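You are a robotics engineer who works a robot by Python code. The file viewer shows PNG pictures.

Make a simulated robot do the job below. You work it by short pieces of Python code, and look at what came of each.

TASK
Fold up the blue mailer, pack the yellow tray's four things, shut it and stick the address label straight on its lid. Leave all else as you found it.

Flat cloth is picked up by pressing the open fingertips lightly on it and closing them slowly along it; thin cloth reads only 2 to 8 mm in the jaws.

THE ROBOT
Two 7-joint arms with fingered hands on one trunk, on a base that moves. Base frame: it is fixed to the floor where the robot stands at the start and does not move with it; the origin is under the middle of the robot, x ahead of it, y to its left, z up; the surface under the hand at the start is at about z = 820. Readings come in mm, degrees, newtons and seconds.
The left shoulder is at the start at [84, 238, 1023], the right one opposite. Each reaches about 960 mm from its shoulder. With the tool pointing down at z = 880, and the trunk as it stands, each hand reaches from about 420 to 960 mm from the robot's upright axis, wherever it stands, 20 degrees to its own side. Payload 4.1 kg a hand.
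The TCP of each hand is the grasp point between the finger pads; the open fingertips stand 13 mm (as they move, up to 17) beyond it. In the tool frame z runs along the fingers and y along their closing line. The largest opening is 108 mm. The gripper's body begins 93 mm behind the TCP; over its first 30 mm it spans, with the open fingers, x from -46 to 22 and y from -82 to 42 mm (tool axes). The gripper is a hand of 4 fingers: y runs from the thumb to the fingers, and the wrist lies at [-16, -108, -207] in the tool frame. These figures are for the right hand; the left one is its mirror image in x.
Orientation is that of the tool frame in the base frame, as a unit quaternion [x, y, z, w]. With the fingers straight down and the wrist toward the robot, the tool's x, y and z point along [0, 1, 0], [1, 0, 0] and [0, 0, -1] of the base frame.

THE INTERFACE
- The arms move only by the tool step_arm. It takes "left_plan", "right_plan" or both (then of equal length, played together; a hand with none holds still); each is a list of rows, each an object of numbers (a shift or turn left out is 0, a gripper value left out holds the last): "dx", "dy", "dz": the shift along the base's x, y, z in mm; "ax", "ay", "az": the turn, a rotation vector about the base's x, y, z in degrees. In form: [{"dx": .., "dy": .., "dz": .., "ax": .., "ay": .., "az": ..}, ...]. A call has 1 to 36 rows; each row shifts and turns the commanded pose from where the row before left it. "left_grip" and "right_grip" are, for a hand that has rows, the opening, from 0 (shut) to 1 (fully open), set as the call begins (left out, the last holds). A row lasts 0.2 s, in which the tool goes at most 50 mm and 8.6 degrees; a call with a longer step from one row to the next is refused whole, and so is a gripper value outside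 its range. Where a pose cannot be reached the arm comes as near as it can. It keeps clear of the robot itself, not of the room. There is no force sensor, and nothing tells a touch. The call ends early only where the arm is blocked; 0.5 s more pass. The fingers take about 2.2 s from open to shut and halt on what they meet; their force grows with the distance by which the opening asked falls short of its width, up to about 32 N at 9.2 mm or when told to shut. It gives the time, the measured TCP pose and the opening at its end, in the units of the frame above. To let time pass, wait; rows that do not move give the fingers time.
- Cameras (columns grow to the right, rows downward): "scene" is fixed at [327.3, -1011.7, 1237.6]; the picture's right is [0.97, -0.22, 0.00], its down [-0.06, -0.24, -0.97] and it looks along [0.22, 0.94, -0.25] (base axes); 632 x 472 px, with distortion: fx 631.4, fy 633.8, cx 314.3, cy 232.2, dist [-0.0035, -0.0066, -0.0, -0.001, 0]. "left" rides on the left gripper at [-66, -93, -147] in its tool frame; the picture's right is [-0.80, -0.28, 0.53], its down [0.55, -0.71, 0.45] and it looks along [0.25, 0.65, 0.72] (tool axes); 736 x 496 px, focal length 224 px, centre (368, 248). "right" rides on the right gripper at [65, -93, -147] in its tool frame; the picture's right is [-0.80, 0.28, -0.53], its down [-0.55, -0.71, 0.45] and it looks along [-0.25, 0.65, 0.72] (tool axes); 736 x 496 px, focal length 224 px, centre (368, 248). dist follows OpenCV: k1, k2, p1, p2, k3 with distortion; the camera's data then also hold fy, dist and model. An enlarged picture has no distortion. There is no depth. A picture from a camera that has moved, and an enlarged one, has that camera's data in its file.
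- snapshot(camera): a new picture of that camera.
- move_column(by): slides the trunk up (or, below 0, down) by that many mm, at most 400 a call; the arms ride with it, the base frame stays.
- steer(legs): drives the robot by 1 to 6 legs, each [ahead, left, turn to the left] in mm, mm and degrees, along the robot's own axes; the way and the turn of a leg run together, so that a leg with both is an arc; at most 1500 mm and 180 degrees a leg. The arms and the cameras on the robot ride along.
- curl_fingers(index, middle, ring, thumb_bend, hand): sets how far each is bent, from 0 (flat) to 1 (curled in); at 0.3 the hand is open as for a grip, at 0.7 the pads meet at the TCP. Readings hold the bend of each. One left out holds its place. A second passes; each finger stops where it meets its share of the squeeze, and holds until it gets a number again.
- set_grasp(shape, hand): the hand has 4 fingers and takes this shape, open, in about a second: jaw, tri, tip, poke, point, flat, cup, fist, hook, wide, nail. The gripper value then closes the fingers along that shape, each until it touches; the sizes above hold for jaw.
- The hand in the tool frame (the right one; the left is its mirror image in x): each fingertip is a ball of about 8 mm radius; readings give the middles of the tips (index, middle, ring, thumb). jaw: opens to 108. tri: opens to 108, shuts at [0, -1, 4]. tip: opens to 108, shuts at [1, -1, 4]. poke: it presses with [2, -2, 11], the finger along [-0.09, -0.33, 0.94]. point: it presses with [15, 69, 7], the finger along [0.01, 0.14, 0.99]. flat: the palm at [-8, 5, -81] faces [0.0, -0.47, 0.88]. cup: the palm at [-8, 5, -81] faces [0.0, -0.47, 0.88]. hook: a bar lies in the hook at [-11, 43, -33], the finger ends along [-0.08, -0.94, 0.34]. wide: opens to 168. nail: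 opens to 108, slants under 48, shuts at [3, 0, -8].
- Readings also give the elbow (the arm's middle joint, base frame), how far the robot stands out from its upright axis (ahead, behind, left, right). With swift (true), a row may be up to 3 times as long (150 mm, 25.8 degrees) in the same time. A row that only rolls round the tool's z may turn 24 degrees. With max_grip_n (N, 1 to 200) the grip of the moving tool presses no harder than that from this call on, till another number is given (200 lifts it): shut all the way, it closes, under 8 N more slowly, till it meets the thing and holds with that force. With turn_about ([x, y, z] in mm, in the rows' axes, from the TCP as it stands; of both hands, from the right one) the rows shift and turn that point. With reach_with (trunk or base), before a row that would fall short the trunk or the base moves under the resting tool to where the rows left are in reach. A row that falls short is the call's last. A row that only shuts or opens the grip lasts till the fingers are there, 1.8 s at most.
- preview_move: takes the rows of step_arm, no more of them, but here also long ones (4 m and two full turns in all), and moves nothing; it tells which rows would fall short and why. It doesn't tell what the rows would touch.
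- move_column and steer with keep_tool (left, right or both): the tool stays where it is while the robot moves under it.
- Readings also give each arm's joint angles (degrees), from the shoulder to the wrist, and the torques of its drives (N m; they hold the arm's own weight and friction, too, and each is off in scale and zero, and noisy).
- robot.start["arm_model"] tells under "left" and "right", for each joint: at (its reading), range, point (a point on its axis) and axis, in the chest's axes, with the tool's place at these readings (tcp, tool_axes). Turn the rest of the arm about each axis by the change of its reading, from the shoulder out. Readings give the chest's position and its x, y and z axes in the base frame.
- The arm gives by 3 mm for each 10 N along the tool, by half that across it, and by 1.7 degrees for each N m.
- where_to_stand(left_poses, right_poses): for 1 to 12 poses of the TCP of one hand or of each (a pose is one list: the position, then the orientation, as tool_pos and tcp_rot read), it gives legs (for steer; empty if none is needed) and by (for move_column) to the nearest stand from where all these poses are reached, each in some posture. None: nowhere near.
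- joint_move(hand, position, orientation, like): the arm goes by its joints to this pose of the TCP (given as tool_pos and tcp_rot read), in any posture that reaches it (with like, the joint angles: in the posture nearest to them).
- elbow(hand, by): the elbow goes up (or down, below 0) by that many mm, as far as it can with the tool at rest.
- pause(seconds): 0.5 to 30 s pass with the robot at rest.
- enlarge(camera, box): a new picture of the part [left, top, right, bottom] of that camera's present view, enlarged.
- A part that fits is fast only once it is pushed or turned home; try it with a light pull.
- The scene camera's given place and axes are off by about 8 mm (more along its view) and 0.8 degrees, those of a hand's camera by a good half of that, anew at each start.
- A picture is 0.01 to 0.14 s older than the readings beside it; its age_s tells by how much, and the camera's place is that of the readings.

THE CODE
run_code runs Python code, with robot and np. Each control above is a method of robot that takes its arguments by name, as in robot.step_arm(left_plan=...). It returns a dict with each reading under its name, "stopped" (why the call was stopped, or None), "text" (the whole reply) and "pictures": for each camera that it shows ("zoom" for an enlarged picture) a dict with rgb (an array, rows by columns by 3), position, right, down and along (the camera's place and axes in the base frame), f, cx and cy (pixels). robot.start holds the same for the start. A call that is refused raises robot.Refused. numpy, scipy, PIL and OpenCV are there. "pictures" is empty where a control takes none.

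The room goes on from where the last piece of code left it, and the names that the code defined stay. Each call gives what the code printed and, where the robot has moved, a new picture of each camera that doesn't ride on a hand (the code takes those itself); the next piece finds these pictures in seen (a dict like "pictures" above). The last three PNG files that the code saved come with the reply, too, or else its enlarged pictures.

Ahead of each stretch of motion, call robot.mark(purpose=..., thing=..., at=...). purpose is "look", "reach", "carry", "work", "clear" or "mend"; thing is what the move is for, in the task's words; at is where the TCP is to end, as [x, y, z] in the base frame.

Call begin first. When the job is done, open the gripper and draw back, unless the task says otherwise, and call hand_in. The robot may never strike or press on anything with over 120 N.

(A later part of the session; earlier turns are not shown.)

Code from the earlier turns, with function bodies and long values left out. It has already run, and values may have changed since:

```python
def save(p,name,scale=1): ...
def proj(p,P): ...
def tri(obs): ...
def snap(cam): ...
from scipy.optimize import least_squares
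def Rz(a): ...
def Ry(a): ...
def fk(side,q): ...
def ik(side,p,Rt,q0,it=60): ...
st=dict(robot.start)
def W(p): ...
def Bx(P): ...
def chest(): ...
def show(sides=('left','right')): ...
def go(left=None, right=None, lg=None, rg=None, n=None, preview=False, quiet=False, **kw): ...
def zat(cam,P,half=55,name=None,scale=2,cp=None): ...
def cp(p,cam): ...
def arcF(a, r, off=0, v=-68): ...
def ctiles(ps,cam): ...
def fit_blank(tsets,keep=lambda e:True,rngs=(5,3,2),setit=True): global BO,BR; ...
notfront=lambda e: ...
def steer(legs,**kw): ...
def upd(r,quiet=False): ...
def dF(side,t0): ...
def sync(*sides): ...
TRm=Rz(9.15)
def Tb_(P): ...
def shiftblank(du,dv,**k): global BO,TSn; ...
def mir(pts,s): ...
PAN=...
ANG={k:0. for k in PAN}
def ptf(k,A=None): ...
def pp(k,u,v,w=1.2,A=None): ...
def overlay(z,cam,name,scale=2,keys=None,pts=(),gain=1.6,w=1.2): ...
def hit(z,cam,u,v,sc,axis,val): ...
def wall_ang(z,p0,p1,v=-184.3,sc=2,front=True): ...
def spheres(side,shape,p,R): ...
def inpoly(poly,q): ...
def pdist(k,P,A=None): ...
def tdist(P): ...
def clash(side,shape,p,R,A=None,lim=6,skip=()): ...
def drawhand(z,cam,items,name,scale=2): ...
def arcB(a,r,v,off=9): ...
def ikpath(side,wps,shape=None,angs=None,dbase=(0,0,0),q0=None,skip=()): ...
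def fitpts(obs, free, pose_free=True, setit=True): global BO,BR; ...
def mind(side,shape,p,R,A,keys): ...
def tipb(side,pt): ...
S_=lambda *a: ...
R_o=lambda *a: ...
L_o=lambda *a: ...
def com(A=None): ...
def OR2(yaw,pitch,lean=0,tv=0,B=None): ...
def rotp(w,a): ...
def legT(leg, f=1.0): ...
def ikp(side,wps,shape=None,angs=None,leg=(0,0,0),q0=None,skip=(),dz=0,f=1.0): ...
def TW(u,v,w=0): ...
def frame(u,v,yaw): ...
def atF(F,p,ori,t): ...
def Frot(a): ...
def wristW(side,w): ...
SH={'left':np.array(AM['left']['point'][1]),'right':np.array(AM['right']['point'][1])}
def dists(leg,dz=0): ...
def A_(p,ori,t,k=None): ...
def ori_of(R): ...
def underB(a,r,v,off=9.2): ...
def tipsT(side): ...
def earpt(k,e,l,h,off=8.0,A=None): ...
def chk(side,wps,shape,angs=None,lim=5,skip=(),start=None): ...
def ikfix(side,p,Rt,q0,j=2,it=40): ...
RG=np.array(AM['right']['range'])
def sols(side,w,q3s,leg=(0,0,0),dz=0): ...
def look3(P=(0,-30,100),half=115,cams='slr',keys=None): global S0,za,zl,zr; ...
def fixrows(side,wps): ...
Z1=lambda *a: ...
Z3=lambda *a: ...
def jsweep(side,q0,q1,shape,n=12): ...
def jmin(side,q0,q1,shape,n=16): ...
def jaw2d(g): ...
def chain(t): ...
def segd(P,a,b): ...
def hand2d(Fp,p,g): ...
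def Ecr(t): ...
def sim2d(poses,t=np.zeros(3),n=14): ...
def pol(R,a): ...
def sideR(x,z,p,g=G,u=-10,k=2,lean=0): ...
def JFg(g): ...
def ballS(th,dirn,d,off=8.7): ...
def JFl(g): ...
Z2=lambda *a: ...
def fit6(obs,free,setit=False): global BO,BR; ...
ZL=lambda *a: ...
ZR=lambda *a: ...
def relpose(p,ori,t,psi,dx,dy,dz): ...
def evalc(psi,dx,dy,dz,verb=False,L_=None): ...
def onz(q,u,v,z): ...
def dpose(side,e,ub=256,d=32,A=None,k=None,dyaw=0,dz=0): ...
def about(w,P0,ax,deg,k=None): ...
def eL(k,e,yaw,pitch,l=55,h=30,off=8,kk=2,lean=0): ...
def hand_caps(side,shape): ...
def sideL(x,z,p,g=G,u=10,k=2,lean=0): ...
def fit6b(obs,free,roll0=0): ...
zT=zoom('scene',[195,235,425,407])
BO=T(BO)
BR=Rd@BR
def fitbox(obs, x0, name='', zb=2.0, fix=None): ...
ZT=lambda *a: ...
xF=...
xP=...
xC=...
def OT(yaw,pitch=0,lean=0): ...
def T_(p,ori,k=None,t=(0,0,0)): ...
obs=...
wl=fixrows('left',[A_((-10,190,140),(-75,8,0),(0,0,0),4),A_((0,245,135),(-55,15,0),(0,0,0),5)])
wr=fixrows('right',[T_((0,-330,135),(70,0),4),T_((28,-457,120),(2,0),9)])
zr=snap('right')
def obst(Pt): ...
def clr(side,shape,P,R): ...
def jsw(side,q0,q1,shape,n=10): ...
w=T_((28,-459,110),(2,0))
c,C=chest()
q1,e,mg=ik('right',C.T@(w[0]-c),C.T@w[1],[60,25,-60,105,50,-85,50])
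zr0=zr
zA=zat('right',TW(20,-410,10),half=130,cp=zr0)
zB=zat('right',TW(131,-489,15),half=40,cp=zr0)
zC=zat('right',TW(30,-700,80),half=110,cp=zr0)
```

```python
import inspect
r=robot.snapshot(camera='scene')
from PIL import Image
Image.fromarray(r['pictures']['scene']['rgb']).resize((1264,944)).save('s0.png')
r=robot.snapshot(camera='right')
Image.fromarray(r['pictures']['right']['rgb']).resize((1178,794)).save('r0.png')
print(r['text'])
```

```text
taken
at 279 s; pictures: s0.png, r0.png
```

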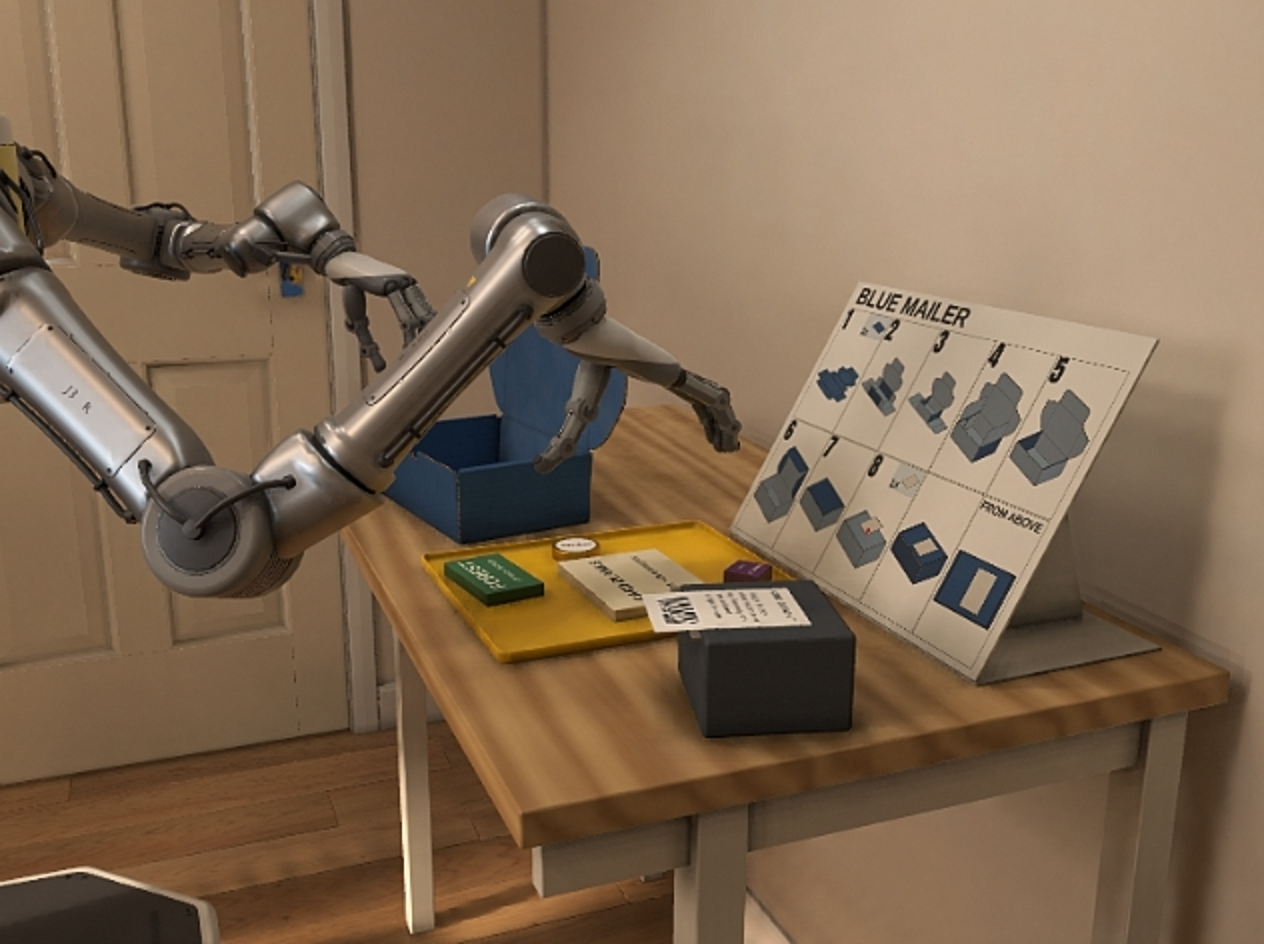

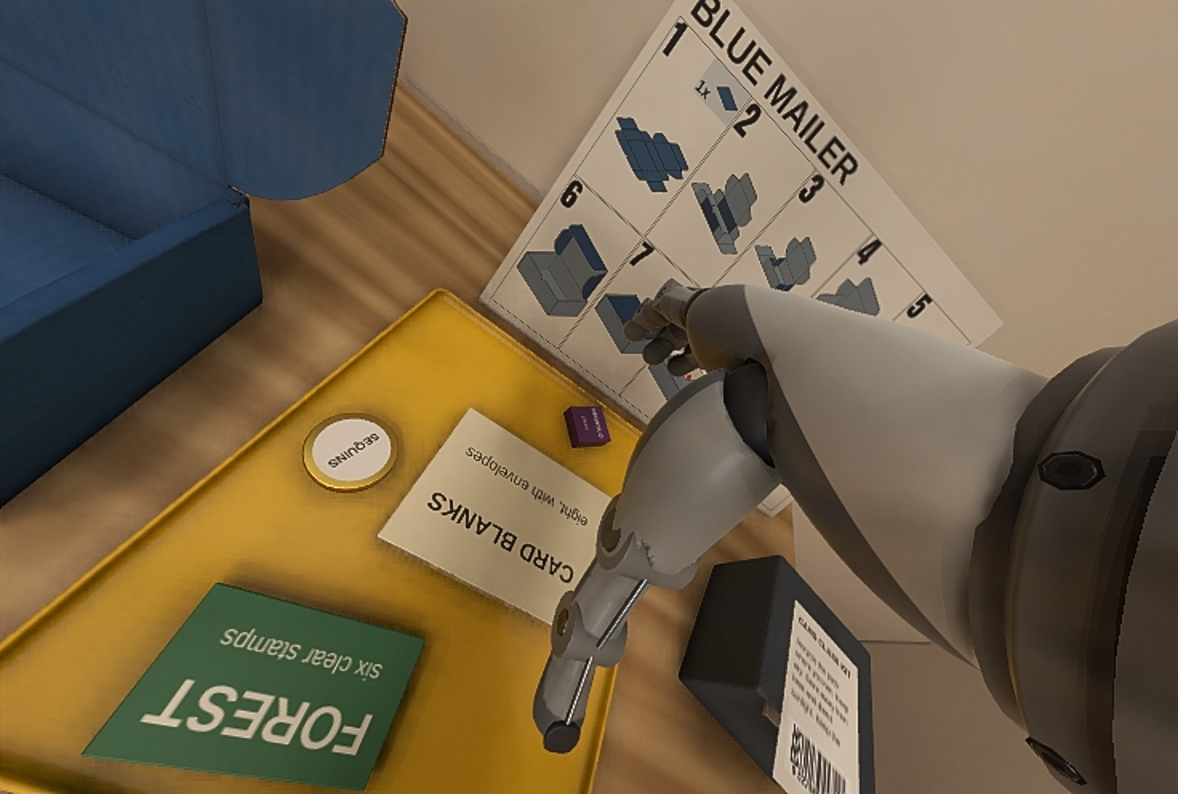

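```python
print('xP',xP,'xF',xF,'xC',xC)
print(ANG,Tb_(BO))
```

```text
xP [  30.55775693 -457.151703      2.10822577  103.71940426  140.08448402
   10.96113333] xF [ -92.14416912 -402.58021343    9.3263554    57.21696843   96.48006095
   12.88160436] xC [ 131.57345944 -489.36775354   40.94324341   36.56183772   34.06307137
   17.99934772]
{'base': 0.0, 'F': 89.22345227555326, 'B': 86.06819993922345, 'lid': -0.4156215442758008, 'T': 3.3280799178092764, 'eFL': 88.69760650409329, 'eBL': 90.70706797516087, 'SL': 90.34854333642913, 'sL': 92, 'IL': 87, 'dL': -4.890967420741253, 'eFR': 90.8350032676938, 'eBR': 86.5, 'SR': 92.18399117036485, 'sR': 99.13949277753727, 'IR': 81.2017952247934, 'dR': -1.1200893596029178} [ -33.25342566 -139.1006083     0.        ]
at 279 s; pictures: none, as the robot has not moved
```

```python
def q_(z,cam): return cp(z,cam)
# plane intersections, to compare cameras
def tb(z,cam,sc,px,py,h): return Tb_(onz(cp(z,cam),px/sc,py/sc,TW(0,0,h)[2])).round(1)
print('FOREST r:',[tb(zr0,'right',1.6,*p,14) for p in [(82,753),(216,582),(424,636),(363,789)]])
print('pack r:',[tb(zA,'right',1.6,*p,13) for p in [(391,541),(656,176)]])
print('tin r',tb(zA,'right',1.6,320,294,18),'tin s',tb(zT,'scene',2,510,206,18))
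X,e=tri([(cp(zA,'right'),320/1.6,294/1.6),(cp(zT,'scene'),510/2,206/2)]);print('tin tri',Tb_(X).round(1),e)
print('cube r',[tb(zB,'right',1.6,*p,20) for p in [(422,180),(702,181),(793,492),(508,516)]],[tb(zB,'right',1.6,*p,2) for p in [(353,245),(436,567),(715,544)]])
for a,b in [((529,213),(1091,324)),((737,442),(1158,423))]:
    X,e=tri([(cp(zC,'right'),a[0]/1.6,a[1]/1.6),(cp(zT,'scene'),b[0]/2,b[1]/2)]);print('label tri',Tb_(X).round(1),e)
S0=snap('scene')
z1=zat('scene',TW(-92,-402,10),half=53,name='a.png',scale=2)
z2=zat('scene',TW(40,-440,10),half=70,name='b.png',scale=2)
z3=zat('scene',TW(131,-489,10),half=53,name='c.png',scale=2)
```

```text
FOREST r: [array([-129.7, -360.5,   14. ]), array([ -73.2, -351.1,   14. ]), array([ -56.3, -448.6,   14. ]), array([-113.9, -458.8,   14. ])]
pack r: [array([ -26. , -395.6,   13. ]), array([  79.4, -391.7,   13. ])]
tin r [   6.2 -352.5   18. ] tin s [   5.1 -359.5   18. ]
tin tri [   7.3 -352.1   15.4] [array([ 1. , -0.8]), array([-0.3,  0.1])]
cube r [array([ 135.7, -460.5,   20. ]), array([ 158.6, -487.4,   20. ]), array([ 131.8, -509.8,   20. ]), array([ 108.5, -483.1,   20. ])] [array([ 138.4, -461.7,    2. ]), array([ 111.7, -484.6,    2. ]), array([ 134.8, -511.7,    2. ])]
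label tri [  65.3 -683.5   75.5] [array([-0.6,  0.5]), array([ 0.5, -0.4])]
label tri [  45.5 -756.7   76. ] [array([-1.1,  1.2]), array([ 1. , -0.9])]
at 279 s; pictures: a.png, b.png, c.png
```

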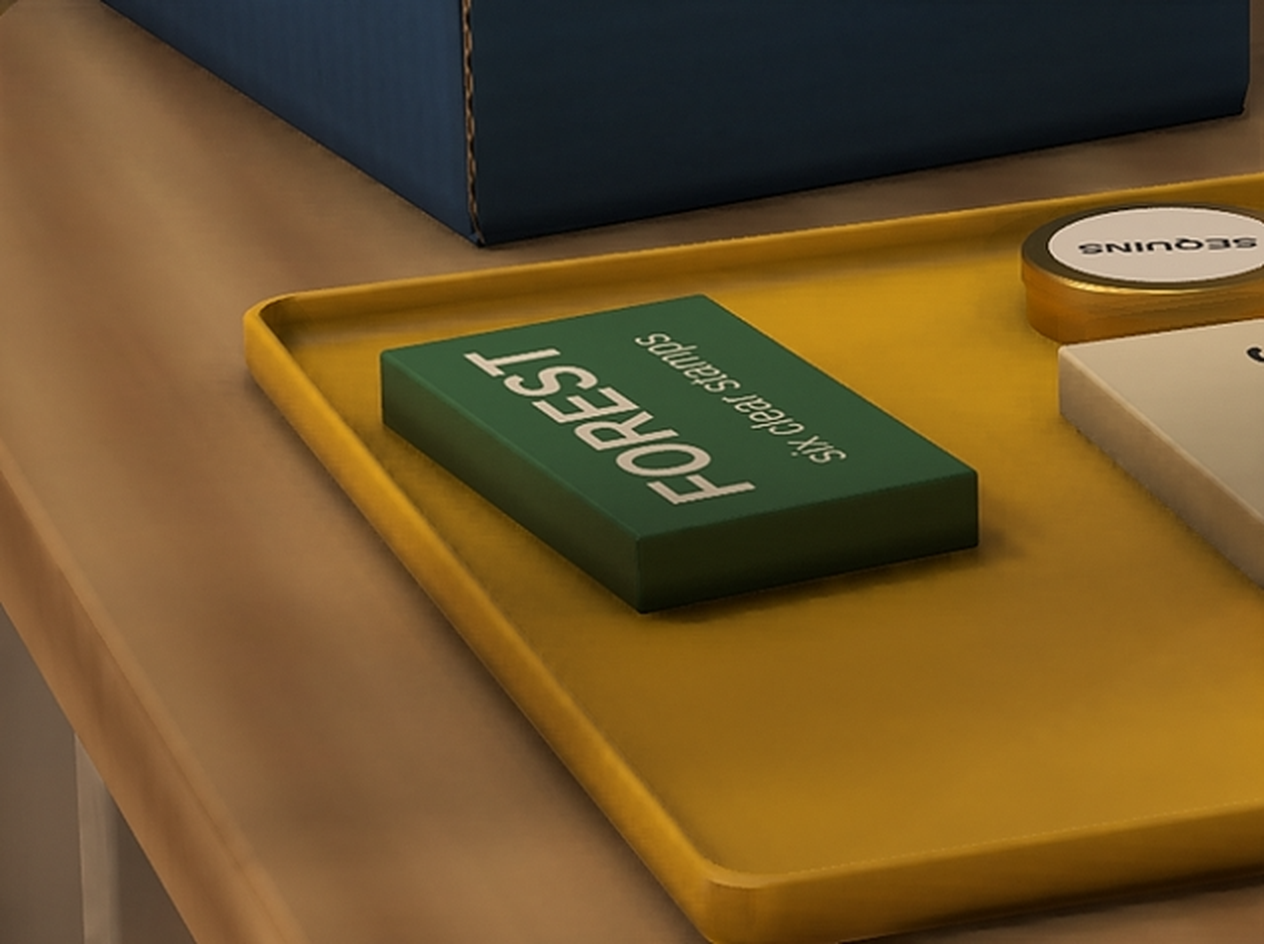

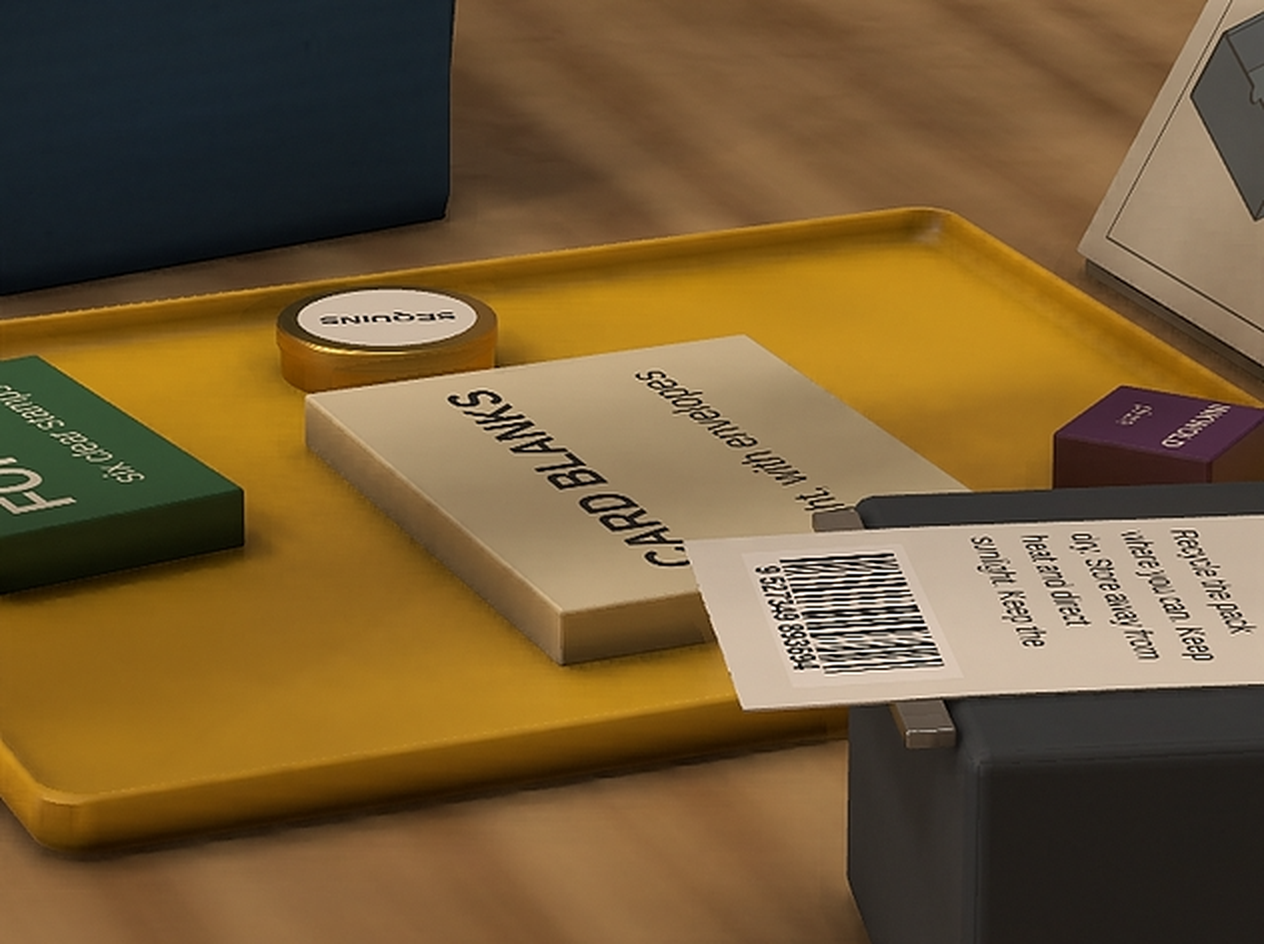

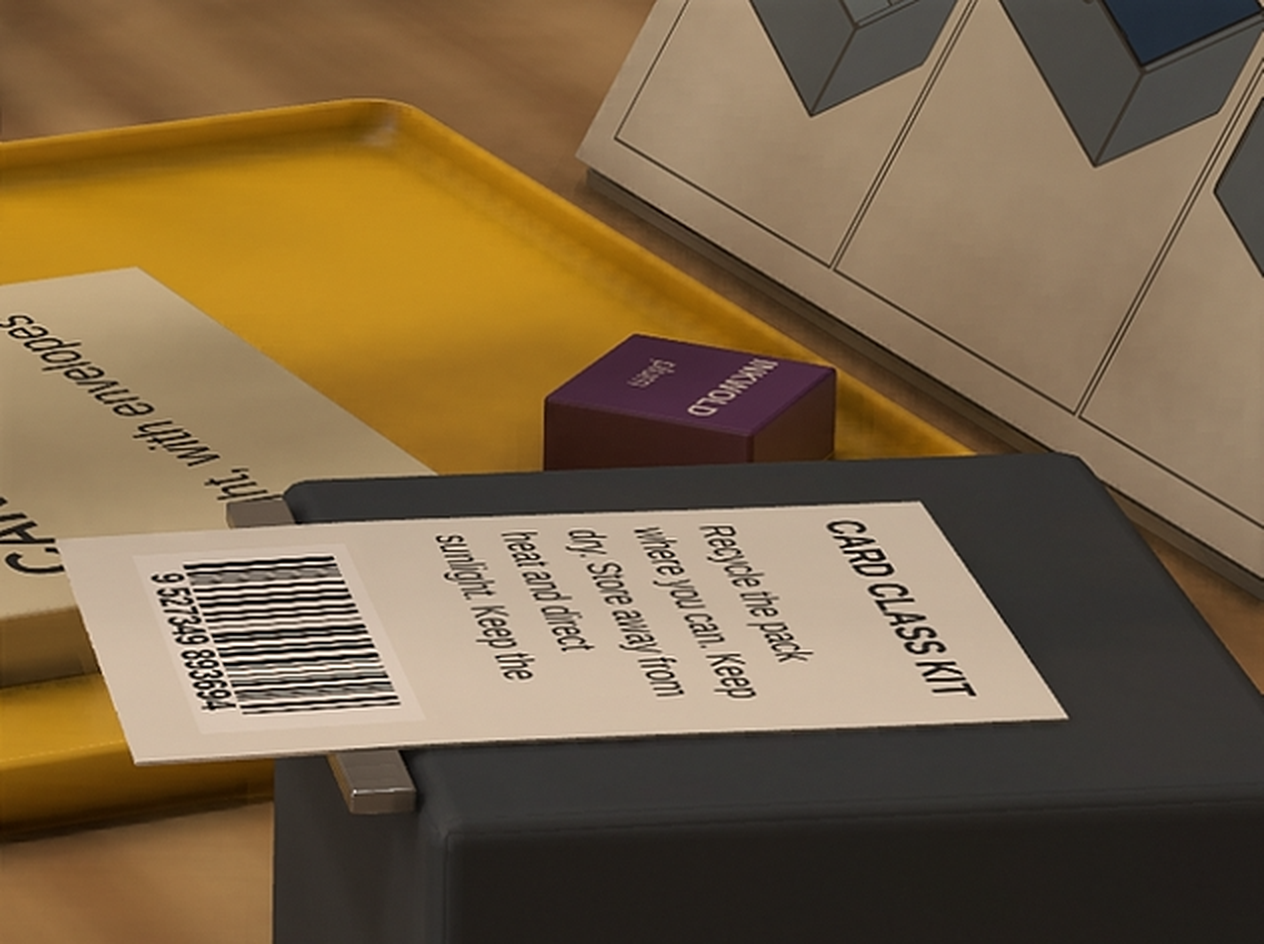

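```python
s1=lambda *a:(z1,'scene',2.0)+a
s2=lambda *a:(z2,'scene',2.0)+a
s3=lambda *a:(z3,'scene',2.0)+a
def fitbox2(obs,x0,name=''):
    def P(x,su,sv,t): return TW(x[0],x[1],x[6]+t*x[5])+TRm@Rz(x[2])@np.array([su*x[3]/2,sv*x[4]/2,0])
    def f(x):
        out=[]
        for z,cam,sc,px,py,su,sv,t in obs:
            q=cp(z,cam);p=P(x,su,sv,t);d=(p-q['position'])@q['along'];out+=list((proj(q,p)-np.array([px,py])/sc)*d/q['f'])
        return np.r_[out,(x-np.array(x0))*0.01]
    s=least_squares(f,np.array(x0,float));print(name,s.x.round(1),'res',np.abs(s.fun[:2*len(obs)]).reshape(-1,2).max(1).round(1));return s.x
oF=[s1(382,354,-1,1,1),s1(706,294,1,1,1),s1(978,471,1,-1,1),s1(639,537,-1,-1,1),s1(639,612,-1,-1,0),s1(978,545,1,-1,0),s1(382,424,-1,1,0)]+[(zr0,'right',1.6)+a for a in[(82,753,-1,1,1),(216,582,1,1,1),(424,636,1,-1,1),(363,789,-1,-1,1)]]
yF=fitbox2(oF,list(xF)+[2],'FOREST')
oP=[s2(306,396,-1,1,1),s2(745,336,1,1,1),s2(562,611,-1,-1,1),s2(562,664,-1,-1,0),s2(306,444,-1,1,0)]+[(zA,'right',1.6)+a for a in[(391,541,-1,1,1),(656,176,1,1,1)]]
yP=fitbox2(oP,list(xP)+[2],'pack')
oC=[s3(635,335,1,1,1),s3(835,369,1,-1,1),s3(751,434,-1,-1,1),s3(546,400,-1,1,1)]+[(zB,'right',1.6)+a for a in[(422,180,1,1,1),(702,181,1,-1,1),(793,492,-1,-1,1),(508,516,-1,1,1),(353,245,1,1,0),(436,567,-1,1,0),(715,544,-1,-1,0)]]
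yC=fitbox2(oC,[133,-485,40,35,35,18,2],'cube')
oL=[s3(58,539,-1,1,1),s3(918,502,1,1,1),s3(1068,718,1,-1,1),s3(135,763,-1,-1,1)]+[(zC,'right',1.6)+a for a in[(529,213,1,1,1),(737,442,1,-1,1)]]
yL=fitbox2(oL,[10,-700,-15,120,76,0,76],'label')
print('tin width',np.linalg.norm(tb(z2,'scene',2,276,319,15.5)-tb(z2,'scene',2,497,316,15.5)), tb(z2,'scene',2,387,318,15.5))
print('rim',[tb(z1,'scene',2,*p,12) for p in[(256,318),(470,590),(700,872)]],[tb(zr0,'right',1.6,*p,12) for p in[(5,775),(50,790)]])
print('back rim',[tb(z3,'scene',2,*p,12) for p in[(420,112),(700,287),(965,452)]])
```

```text
FOREST [ -93.2 -404.7    9.4   57.3   98.2   12.1    4.1] res [0.2 0.3 0.1 0.  0.3 0.3 0.3 0.3 0.3 0.6 0.4]
pack [  28.4 -462.9    2.3  104.   138.4   10.8    4.5] res [0.2 0.2 0.1 0.  0.  0.3 0.3]
cube [ 133.7 -485.4   40.4   35.    35.    13.2    5.6] res [0.4 0.7 0.7 0.7 0.6 0.8 0.7 0.2 0.3 0.  0.1]
label [ 0.000e+00 -7.057e+02 -1.470e+01  1.136e+02  7.620e+01 -3.000e-01
  7.570e+01] res [0.6 0.6 0.9 0.5 0.8 0.9]
tin width 49.17367181734552 [   7.6 -352.1   15.5]
rim [array([-141.6, -324.1,   12. ]), array([-139.9, -459.6,   12. ]), array([-137.4, -575. ,   12. ])] [array([-139.5, -347. ,   12. ]), array([-139.5, -360.9,   12. ])]
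back rim [array([ 163.2, -318.9,   12. ]), array([ 165.2, -425.9,   12. ]), array([ 167. , -513.9,   12. ])]
at 279 s; pictures: none, as the robot has not moved
```

```python
print(RG)
c,C=chest();print('shoulders T',Tb_(c+C@SH['left']).round(),Tb_(c+C@SH['right']).round())
leg=(0,-200,9.8)
poses={'packB':T_((45,-463,10),(92,0)),'packA':T_((28,-463,15),(2,0)),'boxB':A_((0,0,10),(90,0,0),(0,0,0)),'forest':T_((-93,-405,16),(99,0)),'tin':T_((7,-352,16),(10,0)),'cube':T_((134,-485,20),(40,0))}
for lg_ in [(0,0,0),leg]:
    print('LEG',lg_)
    for k,w in poses.items():
        print(k)
        for s in sols('right',w,[-80,-50,-20,10],leg=lg_): print('   ',s)
```

```text
[[ -66.  170.]
 [ -23.  147.]
 [-147.  147.]
 [   2.  144.]
 [-164.  164.]
 [-115.  115.]
 [-172.  172.]]
shoulders T [-538.  203.  352.] [-530. -267.  372.]
LEG (0, 0, 0)
packB
    ([61, 59, -80, 38, -41, 81, 68], 34, [-259, -533, 288])
    ([69, 62, -80, 57, 136, -74, -94], 28, [-253, -535, 337])
    ([54, 54, -50, 35, -66, 89, 72], 26, [-262, -523, 251])
    ([56, 59, -50, 60, 115, -83, -86], 32, [-272, -542, 278])
    ([49, 47, -20, 34, -93, 98, 73], 17, [-260, -505, 218])
    ([46, 49, -20, 61, 92, -98, -82], 17, [-275, -516, 210])
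    ([48, 39, 10, 35, -123, 108, 71], 7, [-254, -477, 191])
    ([46, 33, 10, 59, 61, -115, -87], 0, [-250, -445, 163])
packA
    ([62, 80, -80, 87, -104, 33, -150], 22, [-351, -610, 365])
    ([54, 81, -80, 107, 44, -38, 63], 37, [-368, -619, 345])
    ([42, 76, -50, 87, -111, 45, -156], 16, [-374, -617, 300])
    ([35, 74, -50, 107, 47, -50, 49], 37, [-390, -618, 270])
    ([27, 63, -20, 87, -121, 60, -166], 6, [-391, -598, 208])
    ([22, 55, -20, 105, 42, -69, 31], 39, [-402, -572, 151])
    ([22, 41, 10, 89, -139, 80, 176], -4, [-386, -517, 95])
    ([24, 24, 10, 102, 23, -91, 1], 24, [-361, -418, 42])
boxB
    ([66, 50, -80, 80, -59, 55, 106], 60, [-219, -482, 288])
    ([72, 53, -80, 102, 111, -49, -49], 42, [-215, -487, 325])
    ([51, 42, -50, 78, -82, 73, 113], 42, [-243, -467, 197])
    ([51, 45, -50, 102, 93, -71, -44], 42, [-248, -480, 206])
    ([40, 27, -20, 78, -106, 95, 112], 20, [-269, -403, 109])
    ([37, 23, -20, 101, 72, -101, -47], 14, [-284, -383, 85])
    ([37, 6, 10, 81, -136, 117, 99], -2, [-289, -289, 59])
forest
    ([55, 78, -80, 83, -45, 64, 77], 51, [-356, -612, 338])
    ([65, 81, -80, 101, 130, -59, -83], 34, [-349, -608, 377])
    ([38, 72, -50, 81, -61, 75, 86], 40, [-373, -611, 270])
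    ([43, 77, -50, 102, 118, -69, -74], 42, [-374, -618, 308])
    ([27, 58, -20, 79, -81, 93, 91], 22, [-382, -581, 182])
    ([26, 63, -20, 103, 103, -88, -67], 27, [-392, -597, 203])
    ([25, 38, 10, 79, -107, 116, 90], -1, [-366, -500, 93])
    ([24, 34, 10, 103, 80, -121, -66], -6, [-368, -478, 73])
tin
    ([65, 75, -80, 98, -117, 39, -137], 35, [-319, -591, 361])
    ([56, 75, -80, 116, 37, -45, 68], 28, [-340, -603, 326])
    ([45, 70, -50, 98, -120, 52, -148], 24, [-346, -599, 281])
    ([36, 66, -50, 116, 40, -59, 52], 28, [-366, -596, 234])
    ([28, 56, -20, 99, -128, 68, -162], 10, [-371, -569, 172])
    ([22, 43, -20, 115, 35, -80, 28], 29, [-385, -518, 97])
    ([22, 29, 10, 101, -147, 89, 174], -2, [-376, -452, 51])
    ([25, 8, 10, 111, 13, -99, -8], 16, [-355, -315, 15])
cube
    ([62, 60, -80, 41, -42, 50, 112], 39, [-264, -539, 297])
    ([69, 63, -80, 63, 121, -43, -41], 43, [-262, -544, 340])
    ([54, 56, -50, 38, -69, 59, 118], 36, [-268, -531, 256])
    ([54, 59, -50, 64, 98, -55, -34], 60, [-279, -547, 274])
    ([49, 48, -20, 37, -96, 69, 119], 35, [-266, -512, 220])
    ([45, 48, -20, 63, 75, -71, -36], 44, [-277, -514, 203])
    ([47, 39, 10, 39, -124, 79, 116], 36, [-257, -480, 188])
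    ([46, 32, 10, 60, 48, -87, -46], 28, [-249, -439, 159])
LEG (0, -200, 9.8)
packB
    ([58, 71, -80, 77, -45, 55, 93], 60, [-211, -728, 320])
    ([66, 74, -80, 96, 125, -49, -65], 39, [-206, -725, 360])
    ([43, 65, -50, 74, -65, 68, 101], 47, [-227, -725, 250])
    ([46, 69, -50, 97, 109, -62, -56], 47, [-229, -737, 280])
    ([33, 52, -20, 72, -88, 85, 105], 30, [-240, -692, 168])
    ([31, 54, -20, 97, 91, -83, -52], 32, [-249, -703, 171])
    ([30, 33, 10, 73, -115, 106, 101], 9, [-242, -611, 95])
    ([30, 26, 10, 95, 65, -114, -59], 1, [-246, -571, 70])
packA
    ([65, 78, -80, 111, -131, 54, -107], 33, [-225, -743, 371])
    ([52, 78, -80, 125, 28, -60, 90], 19, [-249, -760, 325])
    ([43, 74, -50, 110, -133, 63, -119], 31, [-253, -759, 293])
    ([31, 68, -50, 125, 30, -71, 74], 19, [-280, -759, 230])
    ([24, 60, -20, 110, -139, 77, -136], 25, [-288, -740, 180])
    ([17, 42, -20, 122, 23, -89, 46], 22, [-321, -675, 78])
    ([16, 29, 10, 113, -156, 94, -167], 5, [-326, -617, 38])
    ([20, 2, 10, 118, -2, -101, 2], 14, [-329, -441, -2])
boxB
    ([69, 41, -80, 82, -71, 46, 131], 41, [-112, -549, 280])
    ([71, 43, -80, 106, 90, -43, -19], 38, [-111, -558, 298])
    ([53, 33, -50, 81, -94, 67, 134], 38, [-147, -537, 178])
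    ([50, 33, -50, 105, 76, -70, -23], 39, [-157, -543, 163])
    ([40, 16, -20, 82, -118, 91, 127], 24, [-203, -470, 86])
    ([36, 7, -20, 102, 53, -102, -37], 13, [-241, -422, 53])
    ([35, -7, 10, 86, -149, 112, 109], 3, [-269, -349, 49])
    ([38, -23, 10, 96, 17, -120, -66], -5, [-307, -255, 74])
forest
    ([55, 79, -80, 105, -58, 44, 106], 39, [-246, -759, 340])
    ([62, 81, -80, 126, 107, -40, -45], 18, [-245, -759, 370])
    ([36, 72, -50, 103, -71, 59, 114], 41, [-270, -764, 263])
    ([38, 76, -50, 126, 99, -54, -41], 18, [-272, -772, 290])
    ([21, 55, -20, 102, -88, 81, 119], 34, [-299, -728, 150])
    ([20, 57, -20, 125, 89, -79, -39], 19, [-308, -739, 157])
    ([18, 27, 10, 103, -112, 114, 113], 1, [-318, -598, 33])
tin
    ([69, 66, -80, 113, -134, 61, -103], 30, [-171, -686, 351])
    ([56, 65, -80, 127, 27, -69, 89], 17, [-197, -706, 286])
    ([47, 61, -50, 114, -137, 73, -119], 27, [-205, -702, 248])
    ([34, 53, -50, 126, 25, -83, 68], 18, [-242, -689, 162])
    ([28, 44, -20, 114, -147, 88, -142], 17, [-257, -660, 116])
    ([20, 20, -20, 122, 10, -99, 32], 16, [-314, -543, 15])
    ([19, 9, 10, 118, -171, 101, 180], -8, [-328, -488, -1])
    ([24, -17, 10, 117, -17, -99, -11], 6, [-353, -312, 18])
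cube
    ([61, 72, -80, 76, -68, 32, 153], 19, [-209, -727, 335])
    ([62, 74, -80, 99, 77, -31, 15], 45, [-215, -734, 345])
    ([45, 67, -50, 74, -87, 46, 158], 14, [-225, -729, 268])
    ([43, 68, -50, 98, 71, -47, 8], 46, [-235, -737, 264])
    ([34, 54, -20, 74, -106, 63, 155], 17, [-239, -702, 185])
    ([30, 50, -20, 97, 60, -69, -3], 46, [-250, -690, 154])
    ([30, 35, 10, 76, -129, 83, 145], 27, [-242, -623, 102])
    ([31, 23, 10, 94, 38, -94, -23], 21, [-240, -549, 67])
at 279 s; pictures: none, as the robot has not moved
```

```python
c,C=chest()
for side in ['right','left']:
    q=st[side+'_joint angles'];P,R,pts,axs=fk(side,q)
    print(side,q)
    for i in range(7): print(i+1,'tool-frame pt',(R.T@(pts[i]-P)).round(),'axis',(R.T@axs[i]).round(2),' table',Tb_(c+C@pts[i]).round(),(TRm.T@C@axs[i]).round(2))
q=st['right_joint angles'];P,R,pts,axs=fk('right',q)
zw=zat('scene',c+C@pts[5],half=100)
ptsW=[c+C@pts[i] for i in range(7)]+[c+C@(pts[5]+axs[5]*t) for t in(-100,-50,50,100)]
overlay(zw,'scene','a.png',scale=2,keys=[],pts=ptsW,gain=1.3)
q=st['left_joint angles'];P,R,pts,axs=fk('left',q)
zw2=zat('scene',c+C@pts[5],half=80)
ptsW=[c+C@pts[i] for i in range(7)]+[c+C@(pts[5]+axs[5]*t) for t in(-100,-50,50,100)]
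overlay(zw2,'scene','b.png',scale=2,keys=[],pts=ptsW,gain=1.3)
print('mm/px',[np.dot(p-cp(z,'scene')['position'],cp(z,'scene')['along'])/cp(z,'scene')['f']/2 for p,z in[(TW(-80,-470,330),zw),(c+C@pts[5],zw2)]])
print(PAN['dR'][3],PAN['lid'][3],PAN['T'][3])
```

```text
right [29.6, 37.2, 20.8, 96.0, -143.5, 98.2, 172.6]
1 tool-frame pt [ 285. -558. -228.] axis [-0.96 -0.05 -0.29]  table [-552. -201.  346.] [ 0.   -0.96  0.29]
2 tool-frame pt [ 211. -551. -230.] axis [-0.1  -0.88  0.47]  table [-541. -274.  349.] [-0.87 -0.15 -0.47]
3 tool-frame pt [ 144. -501. -152.] axis [-0.59  0.43  0.68]  table [-487. -339.  271.] [ 0.46 -0.57 -0.68]
4 tool-frame pt [ -20. -361.   11.] axis [-0.79 -0.5  -0.36]  table [-339. -496.  109.] [-0.47 -0.81  0.36]
5 tool-frame pt [ -52. -272.  -44.] axis [-0.13  0.7  -0.7 ]  table [-248. -524.  164.] [ 0.7  -0.09  0.71]
6 tool-frame pt [ -16. -108. -207.] axis [ 0.99  0.1  -0.08]  table [ -88. -479.  328.] [0.05 1.   0.08]
7 tool-frame pt [ -16.  -75. -163.] axis [0.  0.6 0.8]  table [ -54. -478.  284.] [ 0.6   0.03 -0.8 ]
left [42.1, 66.6, -49.9, 139.3, 43.4, -51.5, 40.5]
1 tool-frame pt [-312. -284. -294.] axis [-0.67  0.58  0.46]  table [-552.  130.  347.] [ 0.   -0.95 -0.3 ]
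2 tool-frame pt [-252. -323. -310.] axis [ 0.4   0.8  -0.45]  table [-537.  202.  352.] [ 0.74 -0.2   0.64]
3 tool-frame pt [-146. -365. -292.] axis [-0.92  0.37 -0.15]  table [-487.  302.  325.] [-0.44 -0.87  0.24]
4 tool-frame pt [ 109. -436. -240.] axis [-0.27 -0.31  0.91]  table [-343.  520.  258.] [-0.24 -0.14 -0.96]
5 tool-frame pt [  81. -333. -213.] axis [ 0.51 -0.85 -0.14]  table [-288.  424.  258.] [-0.24  0.97 -0.08]
6 tool-frame pt [  16. -108. -207.] axis [-0.76 -0.52  0.39]  table [-182.  223.  310.] [-0.82 -0.24 -0.52]
7 tool-frame pt [  16.  -75. -163.] axis [-0.  -0.6 -0.8]  table [-152.  192.  276.] [-0.55  0.56  0.62]
mm/px [np.float64(0.2638296699178871), np.float64(0.32962500884818113)]
[(155, -104.9), (157, -115), (163, -128), (179, -146), (219, -171.9), (271.8, -171.9), (295.7, -104.9)] [(153, -105), (302, -105), (302, 105), (153, 105)] [(302, -99.5), (350, -99.5), (366, -93), (373, -77), (373, 77), (366, 93), (350, 99.5), (302, 99.5)]
at 279 s; pictures: a.png, b.png
```

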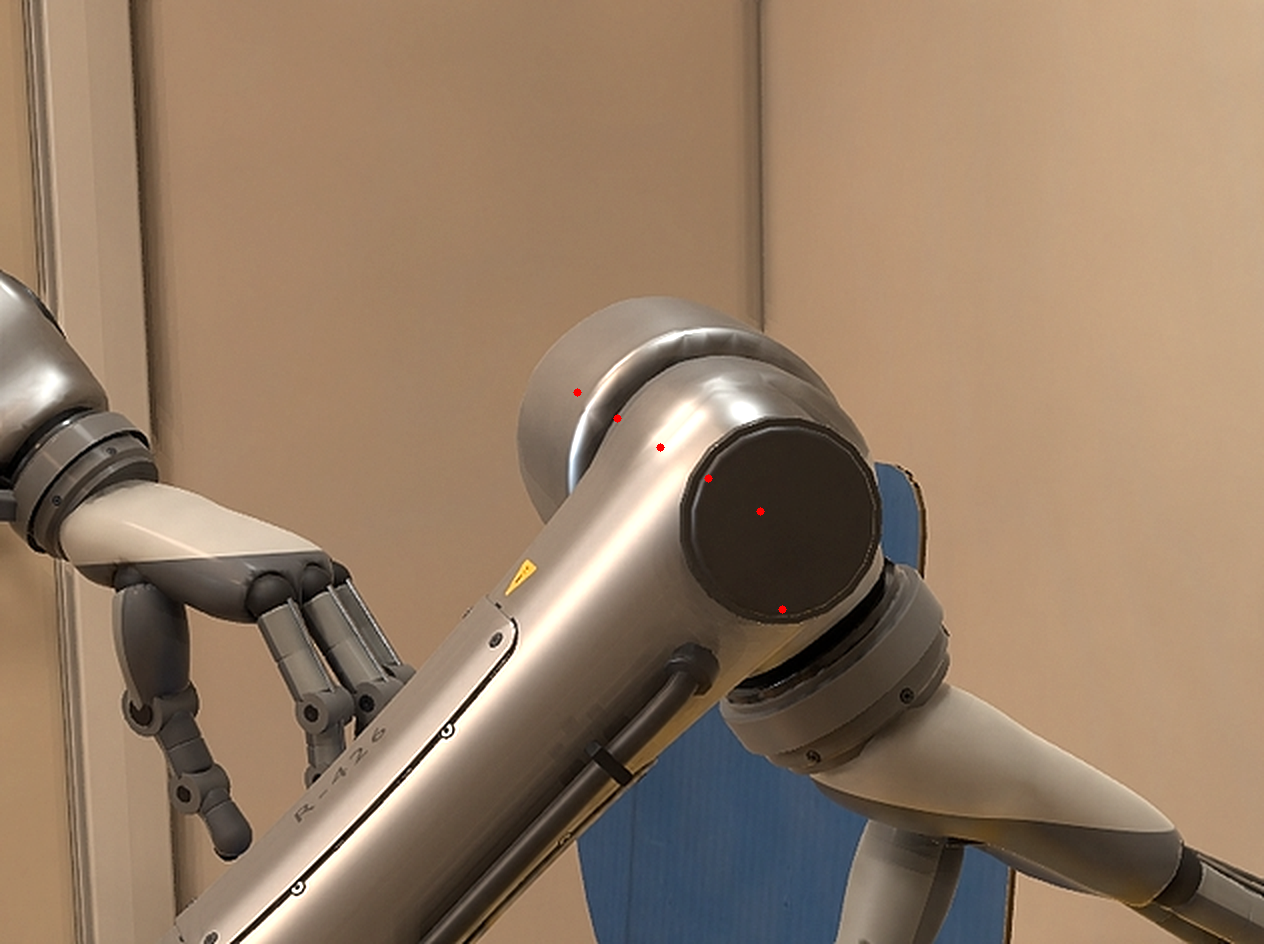

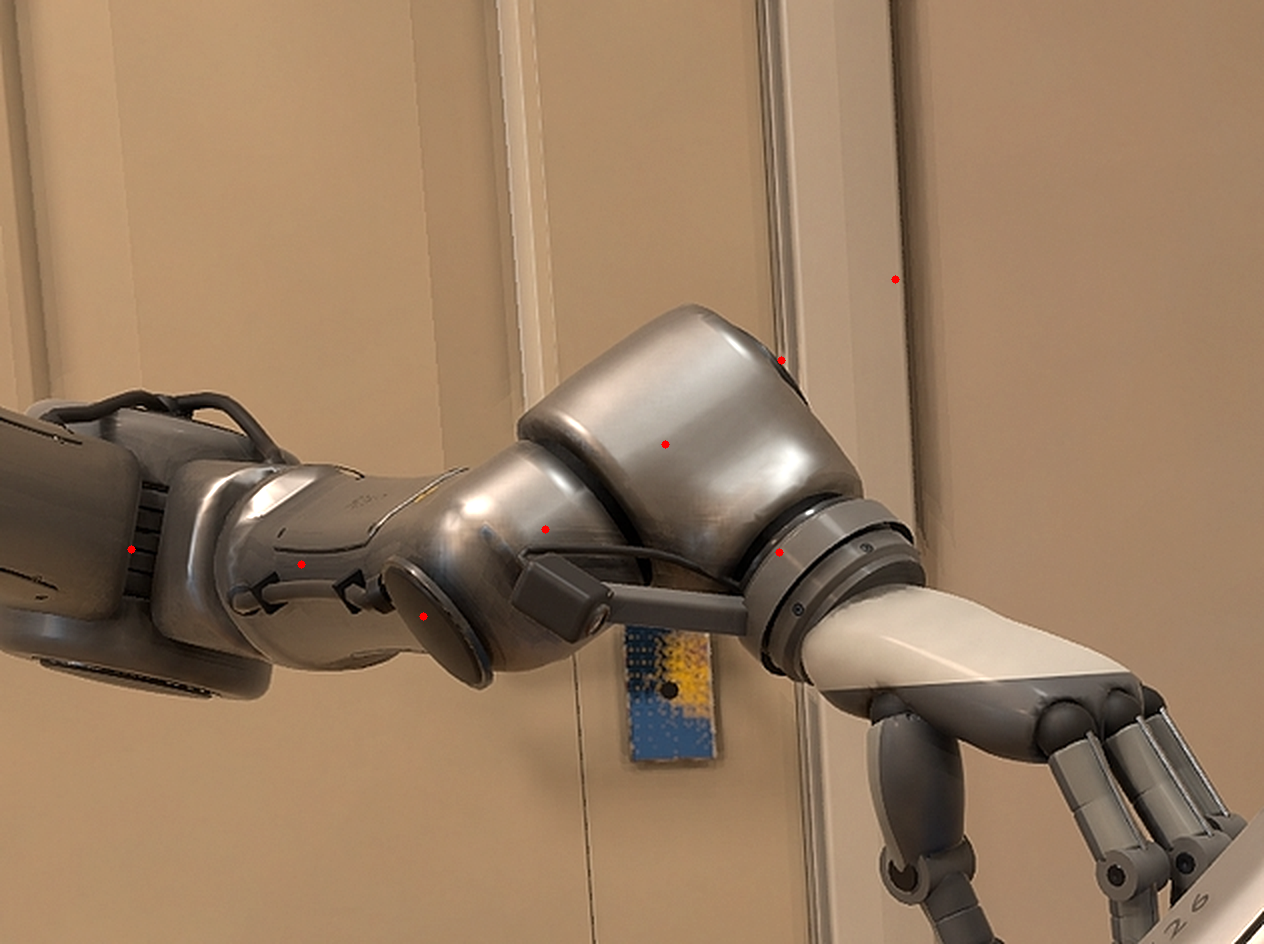

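```python
def armS(side,q,c,C):
    P,R,pts,axs=fk(side,q);sg=-1 if side=='right' else 1
    m=np.array([1 if side=='right' else -1,1,1.])
    caps=[(pts[5]-sg*axs[5]*3,pts[5]+sg*axs[5]*62,45,'wrist'),(pts[5],pts[6]+axs[6]*5,37,'flange'),(pts[5]+sg*axs[5]*62,pts[4],42,'fore'),(pts[4],pts[3],50,'elbow'),(P+R@(np.array([65,-93,-147.])*m),P+R@(np.array([72,-110,-165.])*m),20,'cam')]
    out=[]
    for a,b,r,n in caps:
        for t in np.linspace(0,1,max(2,int(np.linalg.norm(b-a)/12))): out.append((c+C@(a+t*(b-a)),r,n))
    return out
def armclr(side,q,c,C,A=None,lim=30):
    S=armS(side,q,c,C);Pb=np.array([Bx(s[0]) for s in S]);Pt=np.array([Tb_(s[0]) for s in S]);r=np.array([s[1] for s in S]);N=[s[2] for s in S]
    dd={k:pdist(k,Pb,A)-r for k in PAN};dd.update({k:v-r for k,v in obst(Pt).items()})
    return ' '.join(f'{N[int(v.argmin())]}/{k}:{v.min():.0f}' for k,v in dd.items() if v.min()<lim)
def stand(leg=(0,0,0),dz=0):
    c,C=chest();T,Rd=legT(leg);return T(c)+[0,0,dz],Rd@C
for lg_ in [(0,0,0),(0,-200,9.8)]:
  c2,C2=stand(lg_)
  for u0 in(0,):
    w=A_((u0,0,12),(90,0,0),(-7,0,0))
    print('leg',lg_,'u',u0,clash('right',1.0,*w,lim=25))
    for s in sols('right',w,[-100,-80,-65,-50,-20],leg=lg_): print('   ',s,armclr('right',s[0],c2,C2))
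print(st['right_fingertips'],st['right_gripper_width'])
```

```text
leg (0, 0, 0) u 0 index/base:-2 middle/base:-2 ring/base:2 thumb/base:-0 index/table:0 middle/table:0 ring/table:4 thumb/table:2
    ([78, 52, -100, 84, -42, 44, 98], 47, [-207, -477, 347]) wrist/dR:25
    ([87, 52, -100, 102, 127, -37, -58], 37, [-199, -462, 400]) 
    ([66, 51, -80, 82, -59, 55, 107], 60, [-222, -487, 290]) wrist/dR:18
    ([72, 54, -80, 104, 110, -48, -48], 40, [-219, -492, 327]) 
    ([58, 48, -65, 81, -71, 63, 112], 52, [-234, -485, 244]) wrist/lid:29 wrist/dR:14
    ([61, 51, -65, 104, 101, -59, -44], 40, [-234, -497, 269]) 
    ([51, 43, -50, 80, -82, 73, 114], 42, [-246, -472, 197]) wrist/lid:26 wrist/dR:10
    ([51, 45, -50, 104, 93, -71, -43], 40, [-251, -485, 207]) 
    ([40, 27, -20, 80, -105, 95, 113], 20, [-273, -407, 107]) wrist/lid:25 wrist/dR:11
    ([37, 23, -20, 103, 73, -101, -46], 14, [-287, -387, 83]) 
leg (0, -200, 9.8) u 0 index/base:-2 middle/base:-2 ring/base:2 thumb/base:-0 index/table:0 middle/table:0 ring/table:4 thumb/table:2
    ([81, 43, -100, 86, -53, 33, 123], 47, [-101, -537, 346]) wrist/lid:20 wrist/dR:3
    ([87, 44, -100, 107, 99, -27, -19], 37, [-99, -531, 383]) 
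    ([69, 42, -80, 84, -72, 46, 132], 40, [-113, -552, 282]) wrist/lid:13 wrist/T:27 wrist/dR:-4
    ([71, 44, -80, 107, 88, -43, -17], 37, [-112, -561, 298]) 
    ([61, 39, -65, 83, -83, 56, 135], 37, [-128, -553, 231]) wrist/lid:8 wrist/T:21 wrist/dR:-9
    ([60, 40, -65, 107, 82, -56, -19], 37, [-131, -564, 231]) 
    ([53, 33, -50, 83, -94, 67, 135], 37, [-148, -541, 178]) wrist/lid:4 wrist/T:17 wrist/dR:-7
    ([50, 33, -50, 106, 75, -71, -22], 38, [-159, -546, 162]) 
    ([40, 16, -20, 83, -118, 91, 128], 24, [-206, -472, 83]) wrist/lid:12 wrist/T:26 wrist/dR:-4 elbow/tray:23
    ([35, 7, -20, 104, 53, -103, -36], 12, [-245, -422, 50]) elbow/tray:29 elbow/table:22
[[8.1, 90.8, -19.2], [-10.7, 89.4, -16.1], [-27.9, 90.2, -20.6], [-10.1, -89.1, -16.2]] 164.1
at 279 s; pictures: none, as the robot has not moved
```

```python
def jsw2(side,q0,q1,shape,n=16,leg=(0,0,0),pr=True):
    c,C=stand(leg);worst={};Ps=[]
    for t in np.linspace(0,1,n+1):
        q=np.array(q0)+t*(np.array(q1)-np.array(q0));P,R,pts,axs=fk(side,q);P=c+C@P;R=C@R;dd=clr(side,shape,P,R);k=sorted(dd,key=dd.get)[:2];Ps.append(P)
        for x in dd: worst[x]=min(worst.get(x,999),dd[x])
        if pr: print(round(t,2),'tcpT',Tb_(P).round().astype(int),[(x,round(dd[x])) for x in k],armclr(side,q,c,C,lim=60))
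    Ps=np.array(Ps);d=Ps[-1]-Ps[0];tt=np.clip((Ps-Ps[0])@d/(d@d),0,1);dev=np.linalg.norm(Ps-Ps[0]-tt[:,None]*d,axis=1).max()
    k=sorted(worst,key=worst.get)[:3];print('dev',round(dev),'zmin',round(Ps[:,2].min()-820.5),[(x,round(worst[x])) for x in k])
q0=st['right_joint angles']
for lg_ in [(0,0,0),(0,-200,9.8)]:
    for tgt,ori in [((45,-463,110),(92,0)),((20,-480,140),(80,0)),((0,-500,150),(60,10))]:
        w=T_(tgt,ori)
        for s in sols('right',w,[-70,-45],leg=lg_):
            if s[0][5]<0:
                print(lg_,tgt,ori,s[0],end=' ');jsw2('right',q0,s[0],1.0,leg=lg_,pr=False)
```

```text
(0, 0, 0) (45, -463, 110) (92, 0) [72, 67, -70, 64, 131, -82, -84] dev 411 zmin 104 [('card', -8), ('T', 17), ('dR', 30)]
(0, 0, 0) (45, -463, 110) (92, 0) [60, 63, -45, 66, 115, -90, -78] dev 399 zmin 108 [('card', -1), ('dR', 42), ('T', 50)]
(0, 0, 0) (20, -480, 140) (80, 0) [71, 77, -70, 77, 132, -73, -72] dev 423 zmin 122 [('T', 19), ('dR', 33), ('card', 33)]
(0, 0, 0) (20, -480, 140) (80, 0) [57, 73, -45, 78, 119, -81, -65] dev 400 zmin 122 [('dR', 43), ('T', 47), ('card', 48)]
(0, 0, 0) (0, -500, 150) (60, 10) [66, 89, -70, 87, 141, -55, -63] dev 422 zmin 122 [('T', 28), ('dR', 31), ('lid', 51)]
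(0, 0, 0) (0, -500, 150) (60, 10) [49, 85, -45, 88, 129, -60, -56] dev 391 zmin 122 [('dR', 36), ('T', 47), ('lid', 74)]
(0, -200, 9.8) (45, -463, 110) (92, 0) [69, 79, -70, 100, 125, -59, -57] dev 436 zmin 115 [('card', 47), ('T', 75), ('dR', 76)]
(0, -200, 9.8) (45, -463, 110) (92, 0) [52, 74, -45, 100, 114, -69, -50] dev 421 zmin 116 [('card', 41), ('disp', 78), ('tray', 85)]
(0, -200, 9.8) (20, -480, 140) (80, 0) [69, 87, -70, 110, 121, -52, -42] dev 429 zmin 122 [('card', 58), ('disp', 78), ('T', 78)]
(0, -200, 9.8) (20, -480, 140) (80, 0) [50, 83, -45, 111, 113, -61, -37] dev 414 zmin 122 [('card', 58), ('disp', 78), ('tray', 90)]
(0, -200, 9.8) (0, -500, 150) (60, 10) [62, 99, -70, 123, 114, -30, -25] dev 402 zmin 122 [('card', 58), ('disp', 78), ('dR', 79)]
(0, -200, 9.8) (0, -500, 150) (60, 10) [40, 97, -45, 122, 110, -35, -21] dev 381 zmin 122 [('card', 58), ('disp', 78), ('label', 89)]
at 279 s; pictures: none, as the robot has not moved
```

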